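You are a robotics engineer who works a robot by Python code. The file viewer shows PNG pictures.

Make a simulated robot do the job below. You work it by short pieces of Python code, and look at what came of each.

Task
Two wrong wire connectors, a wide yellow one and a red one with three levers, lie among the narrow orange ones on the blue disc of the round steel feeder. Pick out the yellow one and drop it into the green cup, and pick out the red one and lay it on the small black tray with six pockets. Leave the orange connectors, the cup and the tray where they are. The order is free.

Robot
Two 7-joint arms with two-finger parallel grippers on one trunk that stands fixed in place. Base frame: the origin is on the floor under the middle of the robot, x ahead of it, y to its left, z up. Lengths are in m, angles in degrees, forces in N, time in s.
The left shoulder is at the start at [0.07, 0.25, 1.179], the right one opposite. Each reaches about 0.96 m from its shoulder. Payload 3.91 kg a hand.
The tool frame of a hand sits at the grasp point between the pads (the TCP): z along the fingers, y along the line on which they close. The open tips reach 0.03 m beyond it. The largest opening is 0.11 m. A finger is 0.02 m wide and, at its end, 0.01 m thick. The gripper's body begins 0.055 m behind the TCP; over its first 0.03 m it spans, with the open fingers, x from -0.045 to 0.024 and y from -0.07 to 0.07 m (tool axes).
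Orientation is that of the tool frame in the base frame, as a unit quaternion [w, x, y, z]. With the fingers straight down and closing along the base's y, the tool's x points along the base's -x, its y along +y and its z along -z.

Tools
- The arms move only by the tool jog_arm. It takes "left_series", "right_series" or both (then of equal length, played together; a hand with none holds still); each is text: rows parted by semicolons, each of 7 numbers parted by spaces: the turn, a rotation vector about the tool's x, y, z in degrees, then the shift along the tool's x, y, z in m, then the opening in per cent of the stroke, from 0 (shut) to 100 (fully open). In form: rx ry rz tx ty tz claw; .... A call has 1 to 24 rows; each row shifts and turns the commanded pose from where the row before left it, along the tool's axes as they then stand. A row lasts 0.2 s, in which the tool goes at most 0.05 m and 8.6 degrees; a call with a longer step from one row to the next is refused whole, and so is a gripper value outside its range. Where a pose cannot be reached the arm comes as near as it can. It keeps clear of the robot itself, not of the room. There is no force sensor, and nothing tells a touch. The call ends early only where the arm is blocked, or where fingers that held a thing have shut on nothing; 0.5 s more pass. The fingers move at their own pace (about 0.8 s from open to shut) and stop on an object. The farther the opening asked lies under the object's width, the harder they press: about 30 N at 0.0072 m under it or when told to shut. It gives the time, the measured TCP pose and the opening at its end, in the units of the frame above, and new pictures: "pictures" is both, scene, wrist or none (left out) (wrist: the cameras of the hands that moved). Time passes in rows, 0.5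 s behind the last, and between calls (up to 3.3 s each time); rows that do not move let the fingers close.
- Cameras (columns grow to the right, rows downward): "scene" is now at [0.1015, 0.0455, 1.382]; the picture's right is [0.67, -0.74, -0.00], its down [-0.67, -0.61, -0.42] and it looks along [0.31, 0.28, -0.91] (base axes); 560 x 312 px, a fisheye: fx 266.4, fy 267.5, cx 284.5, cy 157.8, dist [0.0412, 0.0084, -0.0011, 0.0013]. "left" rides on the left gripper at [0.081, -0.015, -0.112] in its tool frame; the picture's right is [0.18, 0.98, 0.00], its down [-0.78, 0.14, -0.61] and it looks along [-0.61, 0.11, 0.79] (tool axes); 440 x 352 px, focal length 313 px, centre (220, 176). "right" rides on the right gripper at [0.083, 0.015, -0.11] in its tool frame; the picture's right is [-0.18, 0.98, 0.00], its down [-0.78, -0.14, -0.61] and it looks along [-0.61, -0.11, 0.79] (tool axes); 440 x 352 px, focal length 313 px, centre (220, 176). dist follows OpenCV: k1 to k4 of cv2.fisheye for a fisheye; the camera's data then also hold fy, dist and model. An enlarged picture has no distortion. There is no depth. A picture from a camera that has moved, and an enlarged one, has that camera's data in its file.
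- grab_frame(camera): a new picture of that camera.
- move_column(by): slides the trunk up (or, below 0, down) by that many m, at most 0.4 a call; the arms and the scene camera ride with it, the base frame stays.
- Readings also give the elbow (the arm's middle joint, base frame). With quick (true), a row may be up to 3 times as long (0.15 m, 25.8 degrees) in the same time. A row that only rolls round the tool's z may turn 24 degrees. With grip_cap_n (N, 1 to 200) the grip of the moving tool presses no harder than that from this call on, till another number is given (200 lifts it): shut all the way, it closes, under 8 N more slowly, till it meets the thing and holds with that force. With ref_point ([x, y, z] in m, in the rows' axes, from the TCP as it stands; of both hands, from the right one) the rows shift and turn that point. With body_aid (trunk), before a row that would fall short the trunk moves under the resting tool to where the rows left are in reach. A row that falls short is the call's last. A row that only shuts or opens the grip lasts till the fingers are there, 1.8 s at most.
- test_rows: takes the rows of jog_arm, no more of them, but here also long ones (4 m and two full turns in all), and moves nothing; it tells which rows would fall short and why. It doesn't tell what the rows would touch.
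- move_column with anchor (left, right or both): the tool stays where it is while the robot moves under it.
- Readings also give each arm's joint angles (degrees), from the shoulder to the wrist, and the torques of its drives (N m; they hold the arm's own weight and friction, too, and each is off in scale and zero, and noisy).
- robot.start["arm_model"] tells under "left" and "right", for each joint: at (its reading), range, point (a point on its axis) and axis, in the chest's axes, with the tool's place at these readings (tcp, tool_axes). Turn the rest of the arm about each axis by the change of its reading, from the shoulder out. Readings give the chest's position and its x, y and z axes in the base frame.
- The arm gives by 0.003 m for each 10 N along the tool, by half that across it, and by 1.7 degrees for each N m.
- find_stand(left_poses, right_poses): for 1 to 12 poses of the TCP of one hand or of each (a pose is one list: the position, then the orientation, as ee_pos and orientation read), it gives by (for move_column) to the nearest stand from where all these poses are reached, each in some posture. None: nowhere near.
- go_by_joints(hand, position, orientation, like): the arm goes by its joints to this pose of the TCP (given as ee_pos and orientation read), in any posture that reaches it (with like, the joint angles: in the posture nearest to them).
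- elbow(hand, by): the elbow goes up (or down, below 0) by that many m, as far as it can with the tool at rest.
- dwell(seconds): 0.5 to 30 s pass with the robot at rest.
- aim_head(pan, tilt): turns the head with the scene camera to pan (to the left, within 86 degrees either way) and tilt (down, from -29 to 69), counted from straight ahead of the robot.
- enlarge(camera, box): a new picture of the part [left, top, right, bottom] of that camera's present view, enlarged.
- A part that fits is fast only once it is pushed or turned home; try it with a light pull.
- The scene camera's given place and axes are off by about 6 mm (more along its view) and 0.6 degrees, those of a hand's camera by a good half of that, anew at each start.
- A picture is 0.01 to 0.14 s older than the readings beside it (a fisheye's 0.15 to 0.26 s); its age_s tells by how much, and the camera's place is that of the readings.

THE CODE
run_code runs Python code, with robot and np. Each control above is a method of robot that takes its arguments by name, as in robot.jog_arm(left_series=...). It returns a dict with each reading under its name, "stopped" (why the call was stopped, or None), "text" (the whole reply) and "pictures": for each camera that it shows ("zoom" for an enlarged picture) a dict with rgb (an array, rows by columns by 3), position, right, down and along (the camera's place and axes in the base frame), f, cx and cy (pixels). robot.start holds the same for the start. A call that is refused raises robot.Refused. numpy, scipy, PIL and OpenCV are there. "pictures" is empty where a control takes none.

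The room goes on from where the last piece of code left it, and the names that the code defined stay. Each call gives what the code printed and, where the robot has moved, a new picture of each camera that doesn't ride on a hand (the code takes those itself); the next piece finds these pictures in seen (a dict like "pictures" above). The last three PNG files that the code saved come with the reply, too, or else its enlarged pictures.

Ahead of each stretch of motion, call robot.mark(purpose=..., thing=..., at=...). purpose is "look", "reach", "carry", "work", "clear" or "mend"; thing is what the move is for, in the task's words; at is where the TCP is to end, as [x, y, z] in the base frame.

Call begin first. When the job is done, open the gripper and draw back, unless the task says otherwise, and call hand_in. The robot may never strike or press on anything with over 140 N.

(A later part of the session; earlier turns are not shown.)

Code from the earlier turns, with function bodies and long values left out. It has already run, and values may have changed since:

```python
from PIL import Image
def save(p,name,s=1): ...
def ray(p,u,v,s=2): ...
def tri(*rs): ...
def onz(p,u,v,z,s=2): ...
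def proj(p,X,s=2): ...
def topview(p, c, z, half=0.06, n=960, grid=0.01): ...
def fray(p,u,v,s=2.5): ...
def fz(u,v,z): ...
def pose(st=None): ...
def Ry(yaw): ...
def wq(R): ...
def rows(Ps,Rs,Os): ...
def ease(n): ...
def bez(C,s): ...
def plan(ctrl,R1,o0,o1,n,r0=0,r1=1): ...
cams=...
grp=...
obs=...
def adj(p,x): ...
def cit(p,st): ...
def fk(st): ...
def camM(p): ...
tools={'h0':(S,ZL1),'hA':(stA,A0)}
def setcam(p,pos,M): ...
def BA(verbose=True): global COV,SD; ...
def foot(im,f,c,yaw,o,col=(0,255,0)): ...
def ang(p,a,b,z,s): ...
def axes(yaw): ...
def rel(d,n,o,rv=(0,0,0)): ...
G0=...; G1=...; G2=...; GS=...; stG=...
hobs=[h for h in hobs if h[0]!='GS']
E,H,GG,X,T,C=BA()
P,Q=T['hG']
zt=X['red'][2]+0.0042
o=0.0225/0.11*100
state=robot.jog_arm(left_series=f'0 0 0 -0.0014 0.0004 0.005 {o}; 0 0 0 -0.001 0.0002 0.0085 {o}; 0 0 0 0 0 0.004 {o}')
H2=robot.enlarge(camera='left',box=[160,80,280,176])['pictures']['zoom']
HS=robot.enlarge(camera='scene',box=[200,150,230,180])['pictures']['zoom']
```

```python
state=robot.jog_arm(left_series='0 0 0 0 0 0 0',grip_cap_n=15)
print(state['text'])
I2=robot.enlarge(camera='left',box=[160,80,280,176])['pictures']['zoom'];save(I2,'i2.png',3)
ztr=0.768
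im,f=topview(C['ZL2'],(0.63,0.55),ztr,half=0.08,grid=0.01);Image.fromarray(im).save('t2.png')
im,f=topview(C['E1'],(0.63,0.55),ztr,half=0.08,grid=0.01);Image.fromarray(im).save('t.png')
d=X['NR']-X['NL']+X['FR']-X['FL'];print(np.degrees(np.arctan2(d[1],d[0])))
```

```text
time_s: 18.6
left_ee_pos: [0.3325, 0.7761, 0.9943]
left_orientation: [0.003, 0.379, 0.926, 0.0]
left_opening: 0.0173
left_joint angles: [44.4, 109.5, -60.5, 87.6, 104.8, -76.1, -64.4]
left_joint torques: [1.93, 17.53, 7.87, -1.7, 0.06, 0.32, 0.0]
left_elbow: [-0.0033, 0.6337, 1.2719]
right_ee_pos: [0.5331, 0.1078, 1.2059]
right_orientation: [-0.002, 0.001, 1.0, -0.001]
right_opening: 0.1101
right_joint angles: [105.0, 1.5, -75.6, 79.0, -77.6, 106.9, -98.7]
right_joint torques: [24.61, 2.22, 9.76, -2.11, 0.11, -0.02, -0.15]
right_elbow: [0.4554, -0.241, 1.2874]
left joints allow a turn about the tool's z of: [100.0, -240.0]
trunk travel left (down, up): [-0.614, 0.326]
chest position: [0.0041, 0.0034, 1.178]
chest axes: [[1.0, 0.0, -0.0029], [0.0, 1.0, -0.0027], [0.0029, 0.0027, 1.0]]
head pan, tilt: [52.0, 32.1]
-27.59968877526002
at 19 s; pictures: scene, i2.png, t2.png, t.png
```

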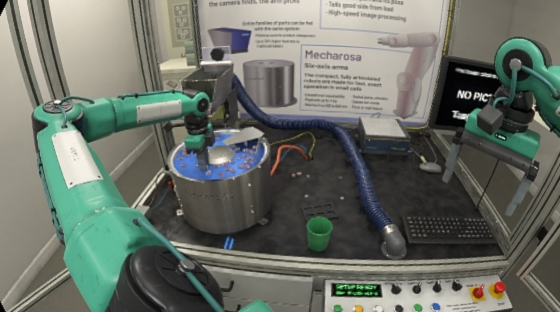

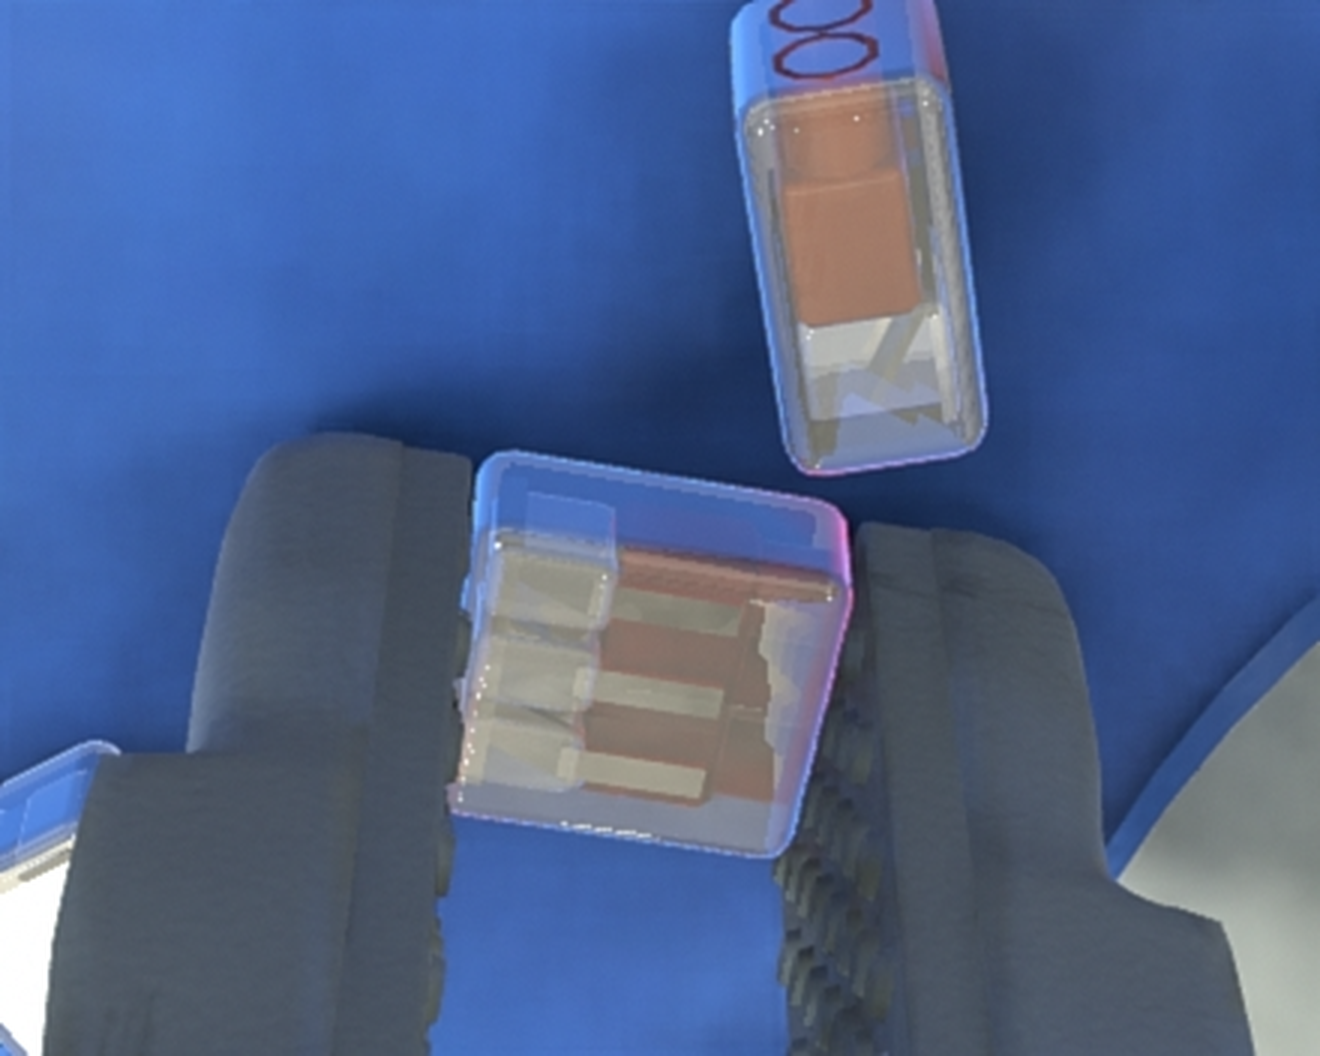

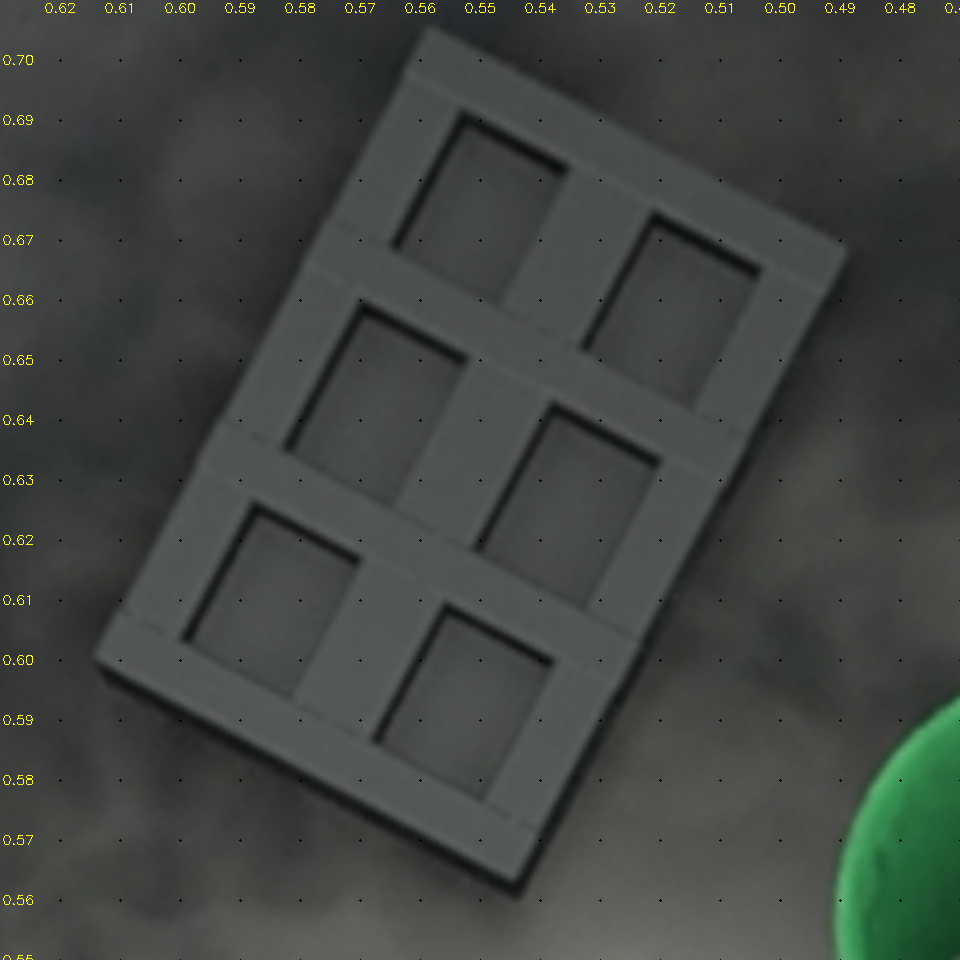

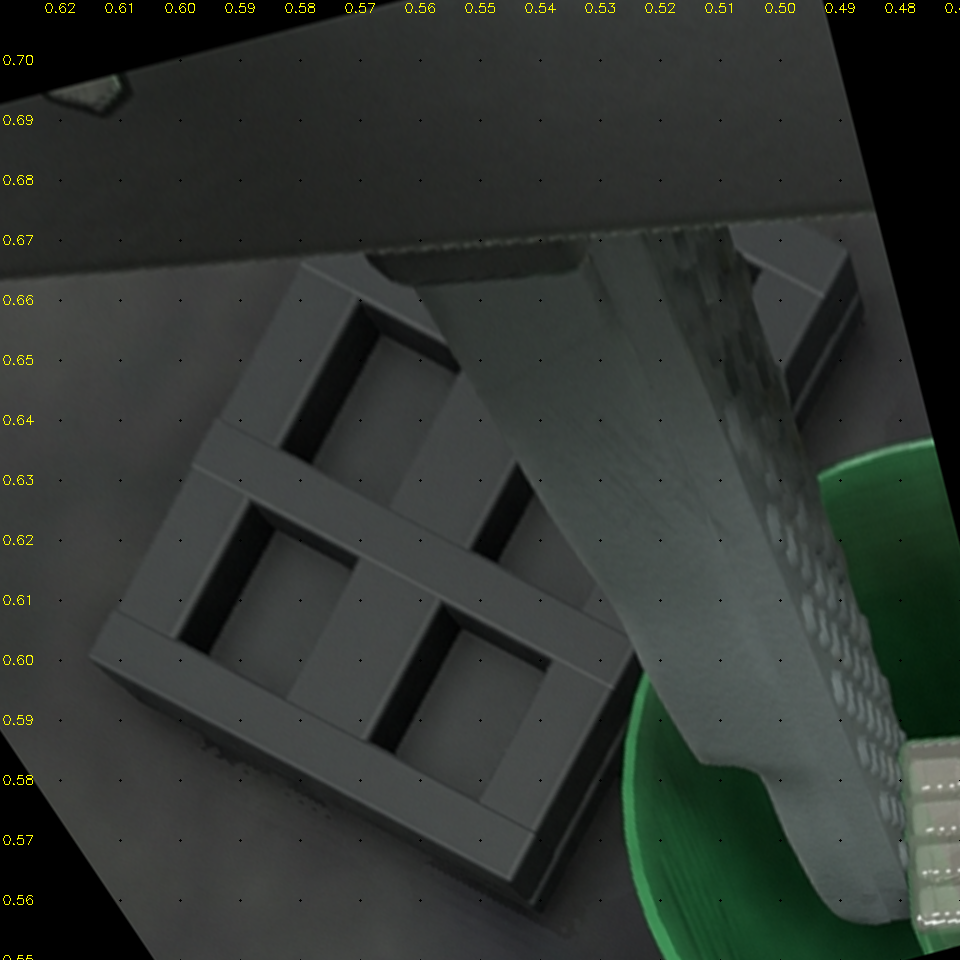

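```python
p,_=pose()
g=np.array([0.6257,0.5358,0.815])
ctrl=[p+[0,0,0.07],p+[0,0,0.12],(0.54,0.60,1.11),g+[0,0,0.21],g+[0,0,0.10],g]
Ps=bez([p]+ctrl,ease(22));print(np.c_[Ps,np.linalg.norm(Ps[:,:2]-[0.4035,0.8196],axis=1)])
ser=plan(ctrl,Ry(-27.6),0,0,22,0.1,0.9)
t=robot.test_rows(left_series=ser)['text'];print(t)
if 'every row' in t:
    robot.mark(purpose='carry',thing='the red connector to the small black tray with six pockets',at=[0.6257,0.5358,0.799])
    state=robot.jog_arm(left_series=ser,pictures='wrist');stJ=state;print(state['text'])
    J0=state['pictures']['left']
    J2=robot.enlarge(camera='left',box=[160,80,280,176])['pictures']['zoom'];save(J2,'j2.png',3)
    J1=robot.enlarge(camera='left',box=[100,10,380,234])['pictures']['zoom'];save(J1,'j1.png',3)
    JS=robot.enlarge(camera='scene',box=[290,180,350,240])['pictures']['zoom'];save(JS,'js.png',2)
```

```text
[[0.3325 0.7761 0.9973 0.0833]
 [0.3326 0.776  1.0063 0.0832]
 [0.3336 0.7752 1.021  0.0828]
 [0.3385 0.771  1.0401 0.0811]
 [0.3515 0.7601 1.0586 0.079 ]
 [0.3722 0.7428 1.0712 0.083 ]
 [0.3976 0.7215 1.0776 0.0983]
 [0.4261 0.6978 1.0787 0.1238]
 [0.4565 0.6727 1.0749 0.1561]
 [0.4876 0.6471 1.0662 0.1919]
 [0.5184 0.6219 1.0524 0.2287]
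 [0.5476 0.5982 1.0334 0.2642]
 [0.5734 0.5772 1.009  0.296 ]
 [0.5944 0.5604 0.98   0.3219]
 [0.6093 0.5486 0.9483 0.3403]
 [0.6184 0.5415 0.9165 0.3515]
 [0.623  0.5379 0.8872 0.3572]
 [0.6249 0.5364 0.862  0.3595]
 [0.6256 0.5359 0.8418 0.3603]
 [0.6257 0.5358 0.827  0.3604]
 [0.6257 0.5358 0.818  0.3604]
 [0.6257 0.5358 0.815  0.3604]]
every row is in reach
time_s: 23.4
left_ee_pos: [0.6276, 0.5364, 0.8162]
left_orientation: [0.001, 0.239, 0.971, 0.001]
left_opening: 0.0173
left_joint angles: [44.4, 53.8, -41.3, 72.9, 63.2, -90.5, -20.0]
left_joint torques: [17.65, 11.41, 6.74, 4.12, 0.1, 0.41, -0.16]
left_elbow: [0.252, 0.5672, 1.0139]
right_ee_pos: [0.5331, 0.1079, 1.2059]
right_orientation: [-0.002, 0.001, 1.0, -0.001]
right_opening: 0.1101
right_joint angles: [105.0, 1.4, -75.6, 79.2, -77.6, 106.9, -98.5]
right_joint torques: [25.16, 2.29, 9.9, -2.04, 0.04, -0.08, 0.02]
right_elbow: [0.456, -0.2382, 1.2845]
left joints allow a turn about the tool's z of: [150.0, -260.0]
trunk travel left (down, up): [-0.614, 0.326]
chest position: [0.0059, 0.0032, 1.1786]
chest axes: [[1.0, 0.0, -0.0041], [0.0, 1.0, -0.0021], [0.0041, 0.0021, 1.0]]
head pan, tilt: [52.0, 32.1]
at 23 s; pictures: scene, j2.png, j1.png, js.png
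```

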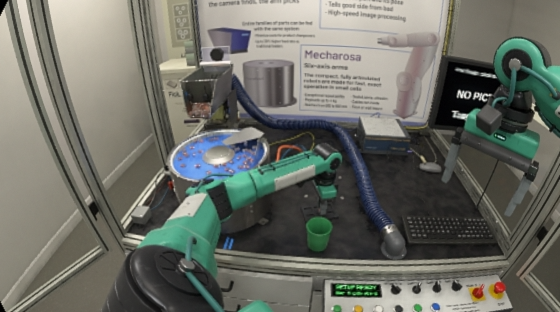

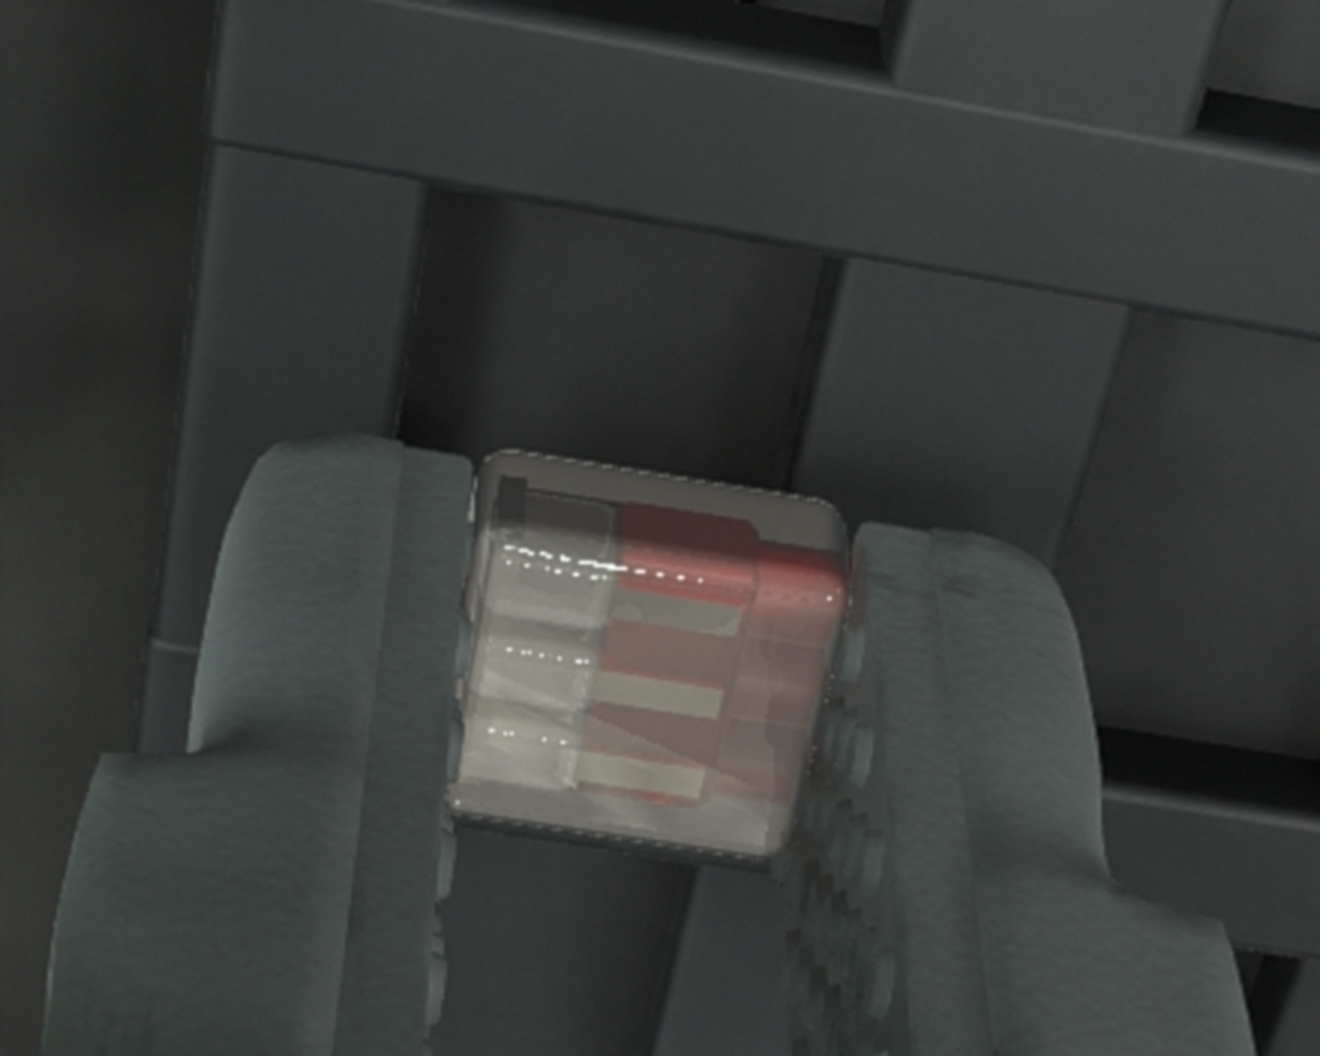

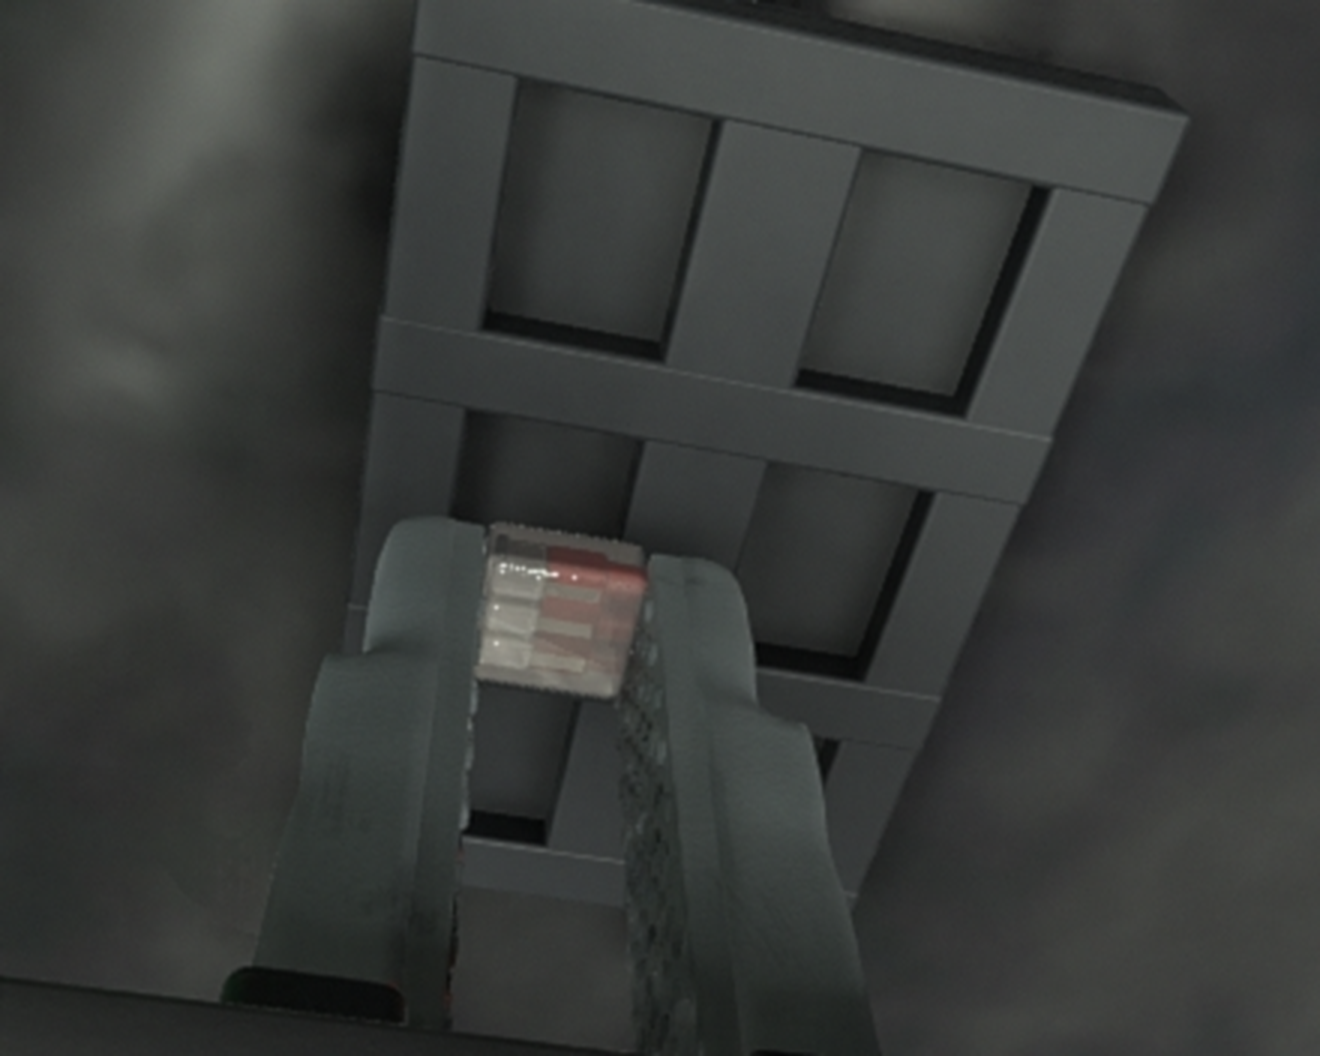

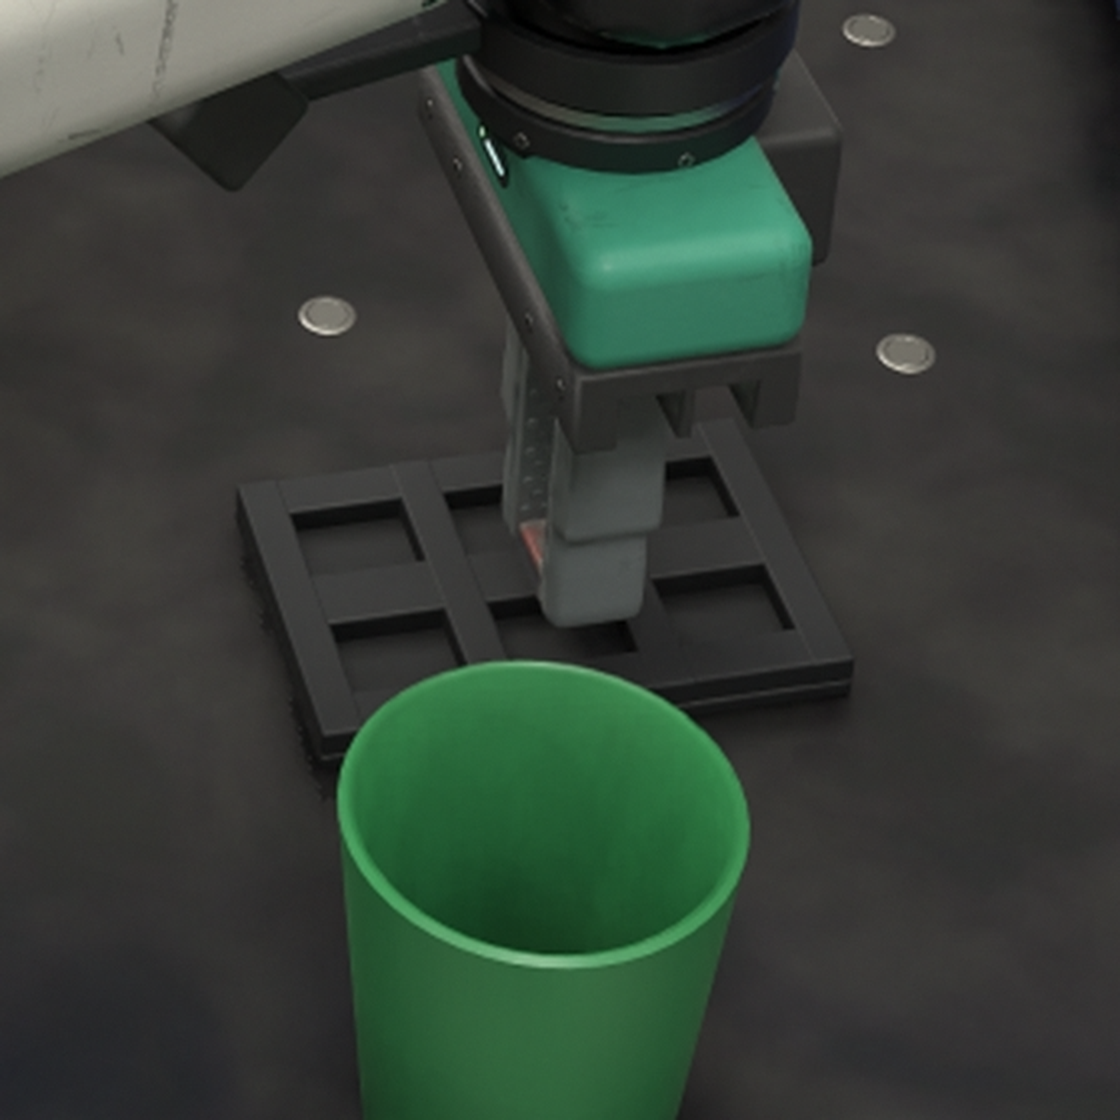

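```python
cams.update(J1=(J1,3,'h'),J2=(J2,3,'h'),JS=(JS,2,'s'));grp.update(J1='hJ',J2='hJ',JS='sJ');tools['hJ']=(stJ,J0)
for n,uv in dict(FL=(1188,117),p1=(723,121),p2=(665,362),p3=(1054,188),p4=(965,419),p5=(645,440),p6=(863,681)).items():obs[n]['J1']=uv
for n,uv in dict(FL=(237,485),NL=(322,737),NR=(853,659),s1=(327,316),s2=(906,353),p1=(331,626),p2=(447,609),p3=(291,514),p4=(403,499),p5=(488,602)).items():obs[n]['JS']=uv
obs['q1']=dict(J1=(481,330),E1=(592,476));obs['q2']=dict(J1=(793,386),E1=(774,627))
hobs+=[('J2','hJ','tip',-1,(471,458)),('J2','hJ','tip',1,(861,522)),('JS','hJ','so',-1,(560,384)),('JS','hJ','si',-1,(529,322)),('JS','hJ','si',1,(457,163)),('JS','hJ','so',1,(430,104))]
E,H,GG,X,T,C=BA()
print(E,H,GG['hJ'])
P,Q=T['hJ'];print(P)
for n in ['FL','NL','NR','p1','p2','p3','p4','p5','p6','q1','q2']:print(n,X[n],Q.inv().apply(X[n]-P))
zt=np.mean([X[n][2] for n in ['p2','p5','q1','p6']])
for uv in [(424,180),(400,430),(848,257),(796,485),(152,640),(1105,788)]:print(uv,Q.inv().apply(onz(C['J2'],*uv,zt,3)-P))
print('red');
for uv in [(440,812),(787,862),(472,520),(853,587)]:print(uv,Q.inv().apply(onz(C['J2'],*uv,P[2]-0.0245,3)-P))
for dz in (.004,.005,.006):print(dz,proj(C['E1'],X['p2']-[0,0,dz],3))
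```

```text
cost 111.94744733219407 244
c1 B1 [ 3.3277 -0.8025]
c9 AS2 [ 3.0089 -2.3918]
AS2 tip -1 [-2.3624 -2.1389]
BS tip -1 [-3.3608  3.8245]
BS tip 1 [-2.8857  4.4647]
BS so -1 [-0.7668  2.1385]
BS si -1 [0.437  2.8131]
J2 tip 1 [2.1398 0.5008]
JS si -1 [-0.0501 -3.6425]
{'h': array([ 0.001 , -0.0034, -0.006 , -0.0042,  0.004 , -0.0023]), 's': array([-0.0064, -0.0014,  0.0029,  0.005 ,  0.0028,  0.0113])} [ 0.0225  0.0459  0.0253 -0.0635  0.0094  0.0008  0.03  ] [-0.0005  0.0003  0.0001 -0.0012  0.0023 -0.0002]
[0.6271 0.5367 0.8163]
FL [0.6    0.6139 0.7687] [0.0598 0.0556 0.0478]
NL [0.5632 0.5446 0.7678] [ 0.0603 -0.0228  0.0484]
NR [0.6675 0.4879 0.7687] [-0.0584 -0.0247  0.0474]
p1 [0.5865 0.5679 0.7682] [0.0505 0.0086 0.0481]
p2 [0.6098 0.5556 0.7684] [0.0241 0.0085 0.048 ]
p3 [0.6036 0.6001 0.7679] [0.0502 0.045  0.0486]
p4 [0.627  0.5875 0.7681] [0.0237 0.0447 0.0484]
p5 [0.6181 0.5509 0.7687] [0.0146 0.0083 0.0476]
p6 [0.6603 0.5695 0.768 ] [-0.0142  0.0443  0.0484]
q1 [0.5996 0.5369 0.7689] [ 0.0245 -0.0128  0.0473]
q2 [0.6165 0.569  0.769 ] [0.0244 0.0235 0.0474]
(424, 180) [ 0.0147 -0.0133  0.0477]
(400, 430) [ 0.0007 -0.0126  0.0477]
(848, 257) [0.0145 0.0084 0.0478]
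(796, 485) [0.0013 0.0085 0.0478]
(152, 640) [-0.0144 -0.0241  0.0477]
(1105, 788) [-0.0145  0.0297  0.0479]
red
(440, 812) [-0.0069 -0.0082  0.0245]
(787, 862) [-0.0068  0.009   0.0245]
(472, 520) [ 0.0093 -0.0091  0.0245]
(853, 587) [0.009  0.0088 0.0245]
0.004 [690.4149 543.6849]
0.005 [688.6613 538.373 ]
0.006 [686.9173 533.0901]
at 23 s; pictures: none, as the robot has not moved
```

```python
robot.mark(purpose='carry',thing='the red connector to the small black tray with six pockets',at=[0.627,0.534,0.7995])
state=robot.jog_arm(left_series='0 0 0 -0.0003 -0.0014 0.005 0; 0 0 0 -0.0002 -0.0008 0.0065 0; 0 0 0 0 0 0.004 0; 0 0 0 0 0 0.0013 0');stK=state
print(state['text'])
K2=robot.enlarge(camera='left',box=[160,80,280,176])['pictures']['zoom']
Image.fromarray((255*(K2['rgb']/255.)**0.6).astype(np.uint8)).resize((1320,1056),Image.LANCZOS).save('k2.png')
KS=robot.enlarge(camera='scene',box=[290,180,350,240])['pictures']['zoom'];save(KS,'ks.png',2)
```

```text
time_s: 24.5
left_ee_pos: [0.6261, 0.5336, 0.801]
left_orientation: [0.001, 0.239, 0.971, 0.001]
left_opening: 0.0173
left_joint angles: [44.2, 53.9, -43.3, 72.1, 63.9, -88.3, -19.9]
left_joint torques: [15.57, 11.49, 6.37, 3.71, 0.07, 0.25, -0.06]
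left_elbow: [0.2522, 0.5651, 1.0119]
right_ee_pos: [0.5329, 0.1076, 1.2061]
right_orientation: [-0.002, 0.001, 1.0, -0.001]
right_opening: 0.1101
right_joint angles: [105.0, 1.4, -75.6, 79.2, -77.6, 106.9, -98.5]
right_joint torques: [24.41, 1.77, 9.8, -2.51, 0.03, -0.29, -0.17]
right_elbow: [0.456, -0.2382, 1.2845]
left joints allow a turn about the tool's z of: [150.0, -260.0]
trunk travel left (down, up): [-0.614, 0.326]
chest position: [0.0056, 0.0029, 1.1783]
chest axes: [[1.0, 0.0, -0.0038], [0.0, 1.0, -0.0018], [0.0038, 0.0018, 1.0]]
head pan, tilt: [52.0, 32.1]
at 25 s; pictures: scene, k2.png, ks.png
```

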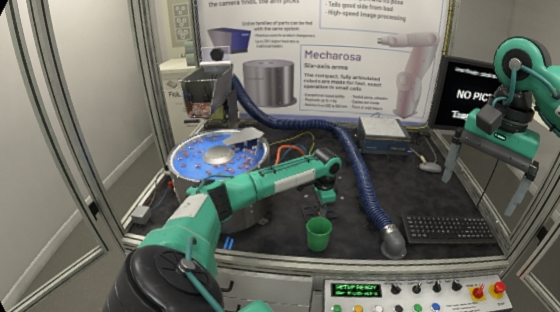

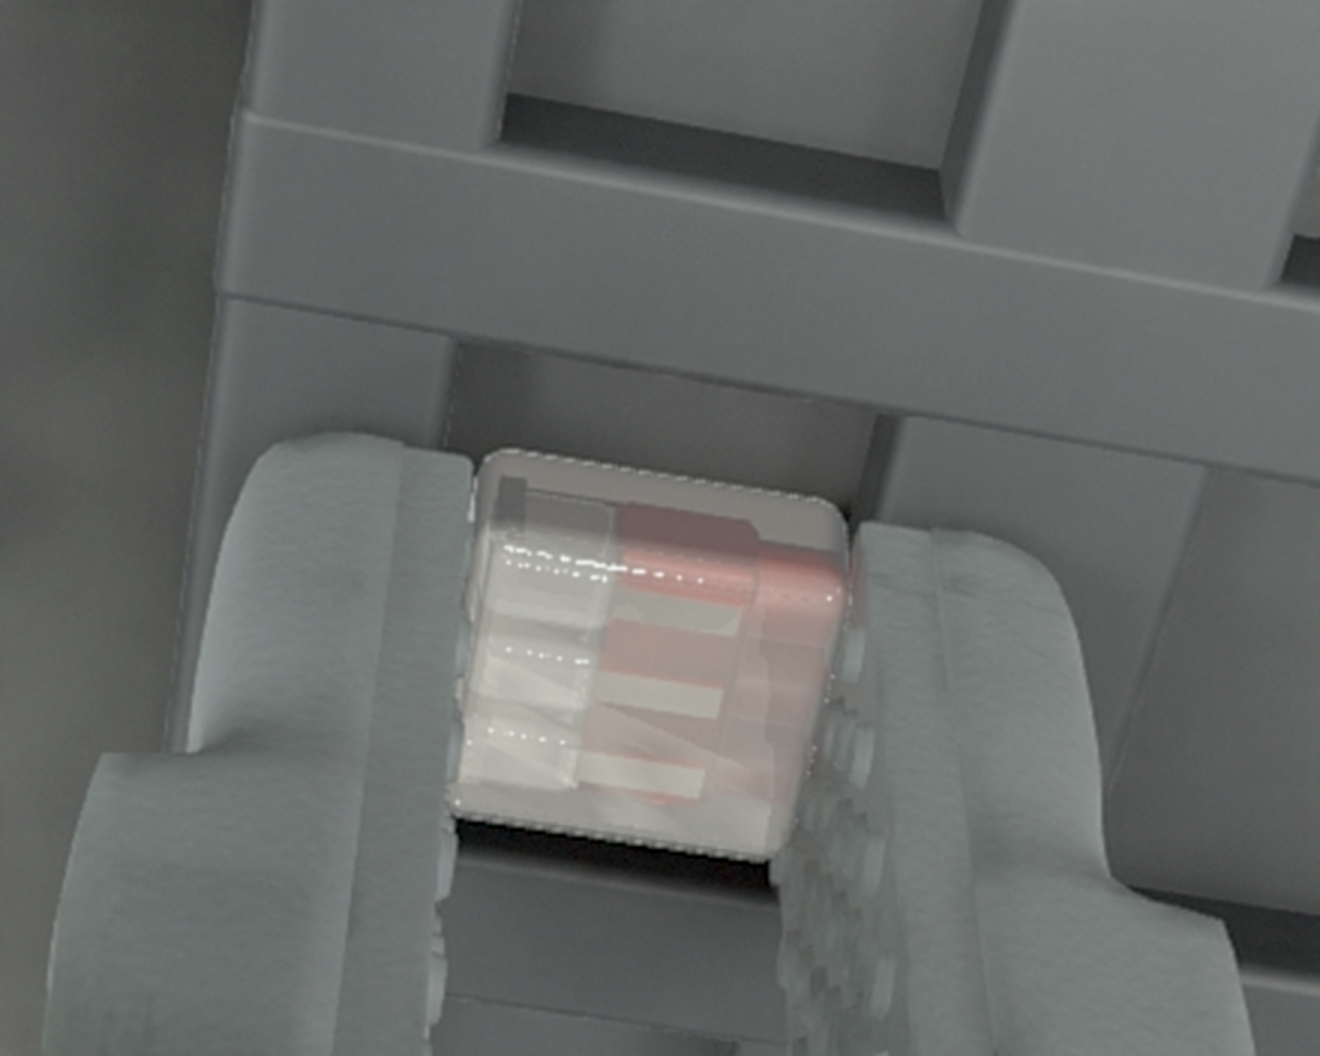

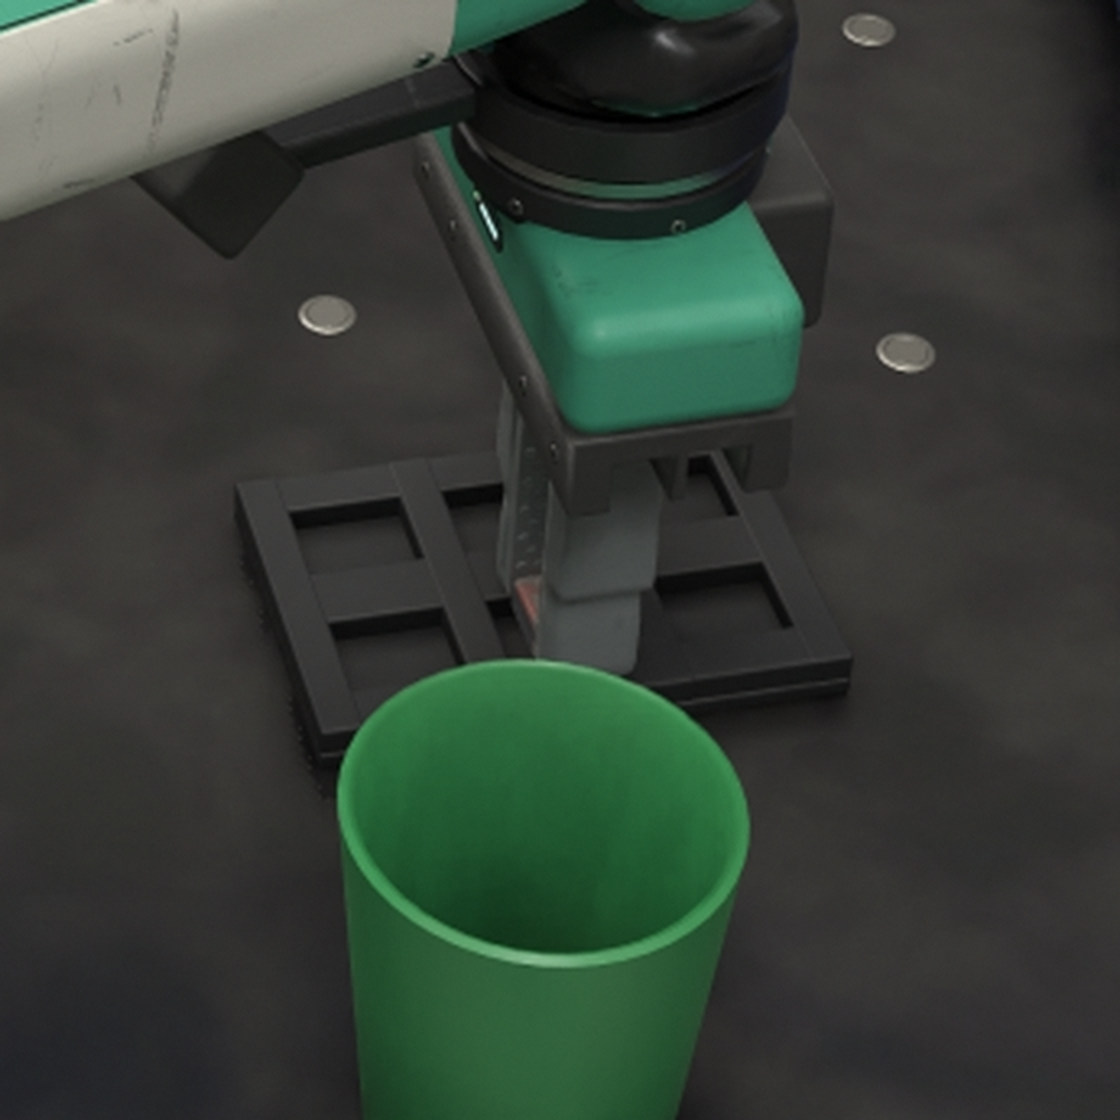

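```python
robot.mark(purpose='clear',thing='the red connector on the small black tray',at=[0.626,0.534,0.7995])
state=robot.jog_arm(left_series='0 0 0 0 0 0.0012 0; 0 0 0 0 0 0.0002 0; 0 0 0 0 0 0 24')
print(state['text'])
M2=robot.enlarge(camera='left',box=[160,80,280,176])['pictures']['zoom']
Image.fromarray((255*(M2['rgb']/255.)**0.6).astype(np.uint8)).resize((880,704),Image.LANCZOS).save('m2.png')
```

```text
time_s: 25.5
left_ee_pos: [0.6258, 0.5341, 0.801]
left_orientation: [0.0, 0.239, 0.971, 0.0]
left_opening: 0.0265
left_joint angles: [44.3, 53.8, -43.2, 71.8, 64.0, -88.4, -20.1]
left_joint torques: [15.58, 10.75, 5.23, 2.89, -0.05, 0.57, -0.13]
left_elbow: [0.2522, 0.5651, 1.0119]
right_ee_pos: [0.5327, 0.1076, 1.206]
right_orientation: [-0.002, 0.001, 1.0, -0.001]
right_opening: 0.1101
right_joint angles: [105.0, 1.3, -75.6, 79.1, -77.6, 106.9, -98.6]
right_joint torques: [24.24, 2.63, 9.51, -1.58, 0.09, -0.17, -0.02]
right_elbow: [0.456, -0.2382, 1.2845]
left joints allow a turn about the tool's z of: [150.0, -260.0]
trunk travel left (down, up): [-0.614, 0.326]
chest position: [0.0042, 0.0027, 1.1793]
chest axes: [[1.0, 0.0, -0.0034], [0.0, 1.0, -0.0016], [0.0034, 0.0016, 1.0]]
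head pan, tilt: [52.0, 32.1]
at 26 s; pictures: scene, m2.png
```

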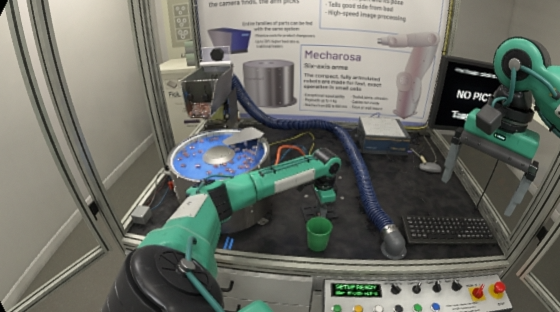

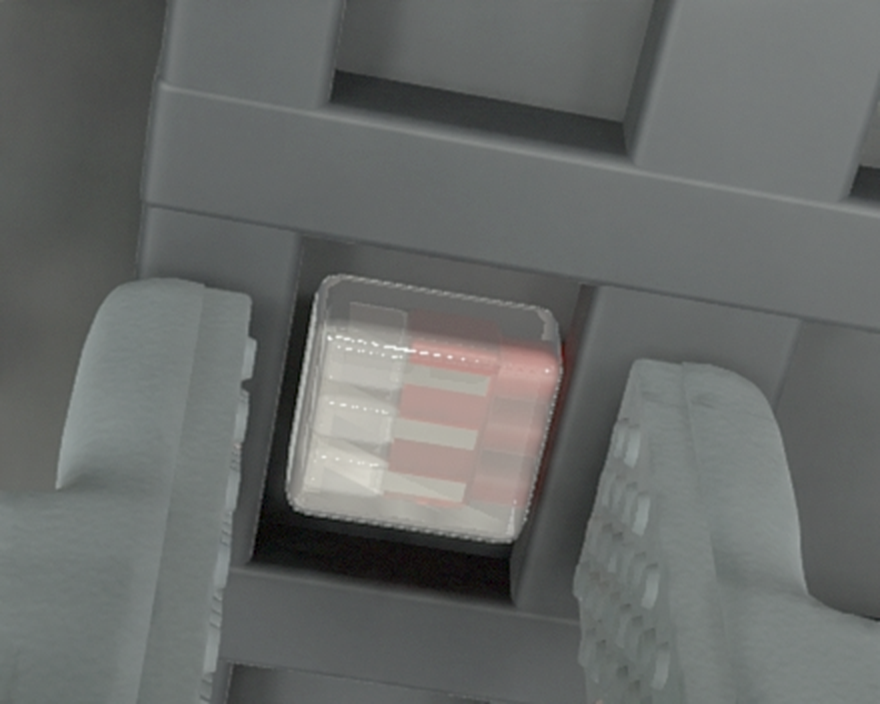

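```python
p,Q=pose();g=np.array([0.53,0.49,1.10])
ser=plan([p+[0,0,0.12],p+[0,0,0.2],g],Q,0.0264,0.11,12,0.2,1.0)
t=robot.test_rows(left_series=ser)['text'];print(t)
if 'every row' in t:
    robot.mark(purpose='clear',thing='the red connector on the small black tray',at=g.tolist())
    state=robot.jog_arm(left_series=ser,pictures='wrist');print(state['text'])
    N1=robot.enlarge(camera='left',box=[150,0,400,200])['pictures']['zoom'];save(N1,'n1.png',2.5)
    NS=robot.enlarge(camera='scene',box=[160,115,280,195])['pictures']['zoom'];save(NS,'ns.png',2)
    NT=robot.enlarge(camera='scene',box=[280,190,360,260])['pictures']['zoom'];save(NT,'nt.png',2)
```

```text
every row is in reach
time_s: 28.3
left_ee_pos: [0.5296, 0.4892, 1.0967]
left_orientation: [0.002, 0.239, 0.971, 0.0]
left_opening: 0.1079
left_joint angles: [72.8, 71.4, -51.9, 100.5, 88.1, -112.1, -0.8]
left_joint torques: [13.32, 4.79, 8.27, -0.18, 0.24, 0.27, -0.03]
left_elbow: [0.2105, 0.6212, 1.1467]
right_ee_pos: [0.5332, 0.1079, 1.2059]
right_orientation: [-0.002, 0.001, 1.0, -0.001]
right_opening: 0.1101
right_joint angles: [105.0, 1.4, -75.6, 79.1, -77.6, 106.8, -98.6]
right_joint torques: [24.68, 3.28, 10.05, -1.19, 0.01, -0.07, -0.04]
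right_elbow: [0.4577, -0.2412, 1.2881]
left joints allow a turn about the tool's z of: [170.0, -170.0]
trunk travel left (down, up): [-0.614, 0.326]
chest position: [0.0039, 0.0025, 1.1799]
chest axes: [[1.0, 0.0, -0.0038], [0.0, 1.0, -0.0021], [0.0038, 0.0021, 1.0]]
head pan, tilt: [52.0, 32.1]
at 28 s; pictures: scene, n1.png, ns.png, nt.png
```

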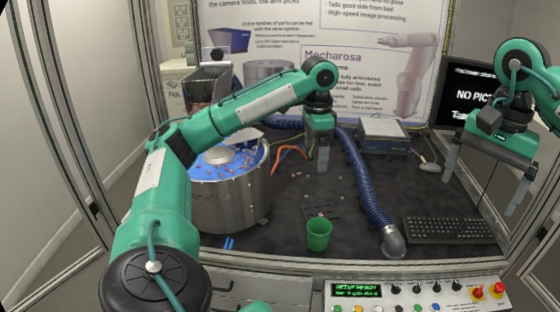

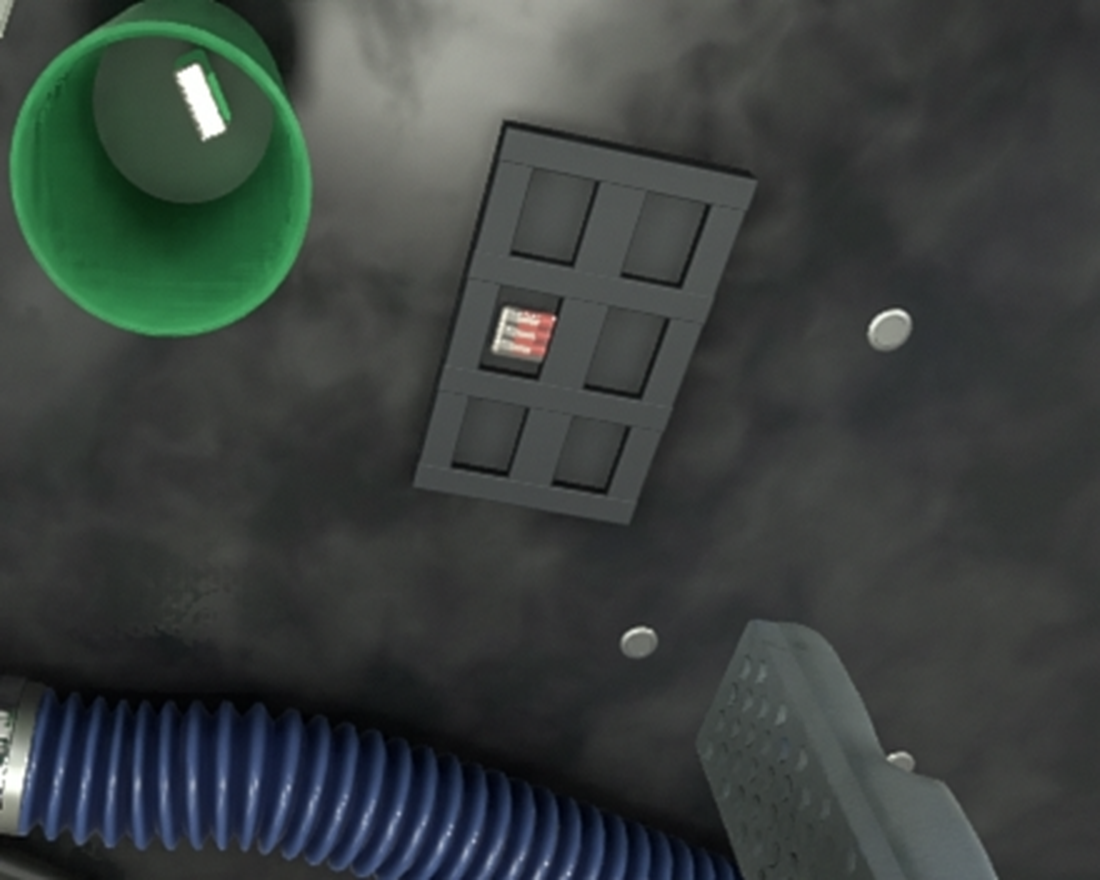

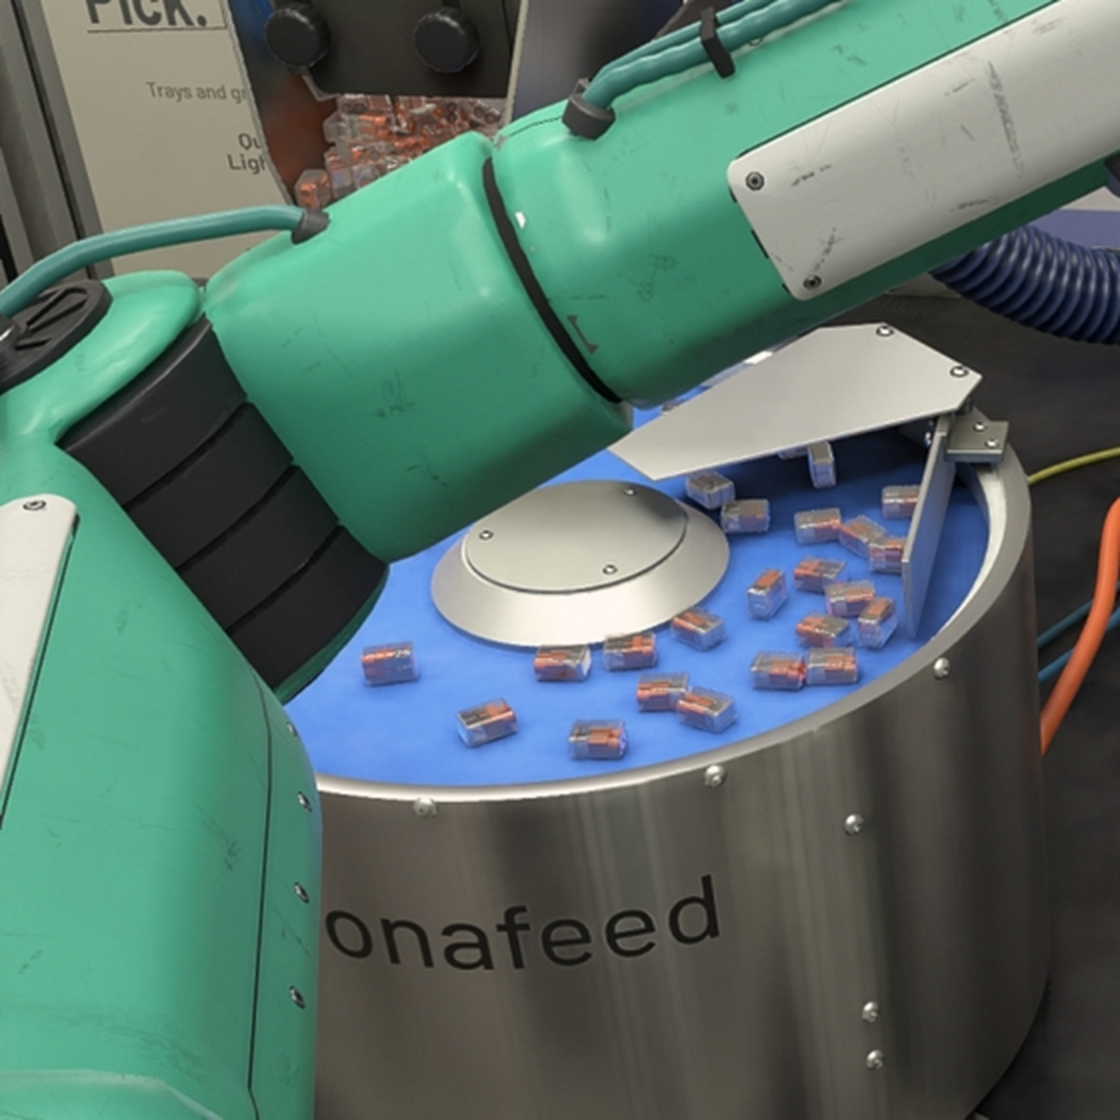

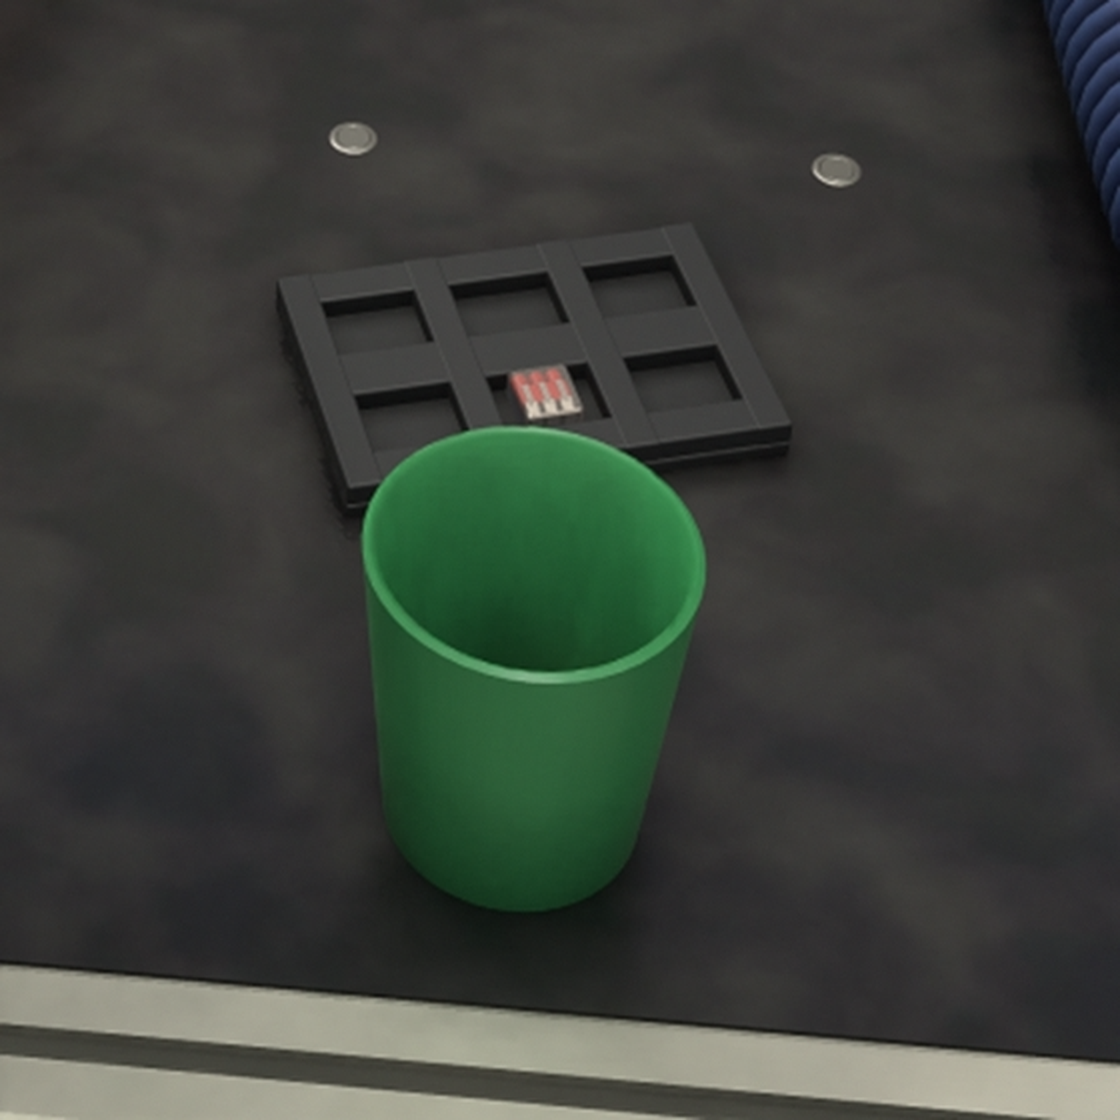

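Request:
hand_in()

```text
Handed in.
```

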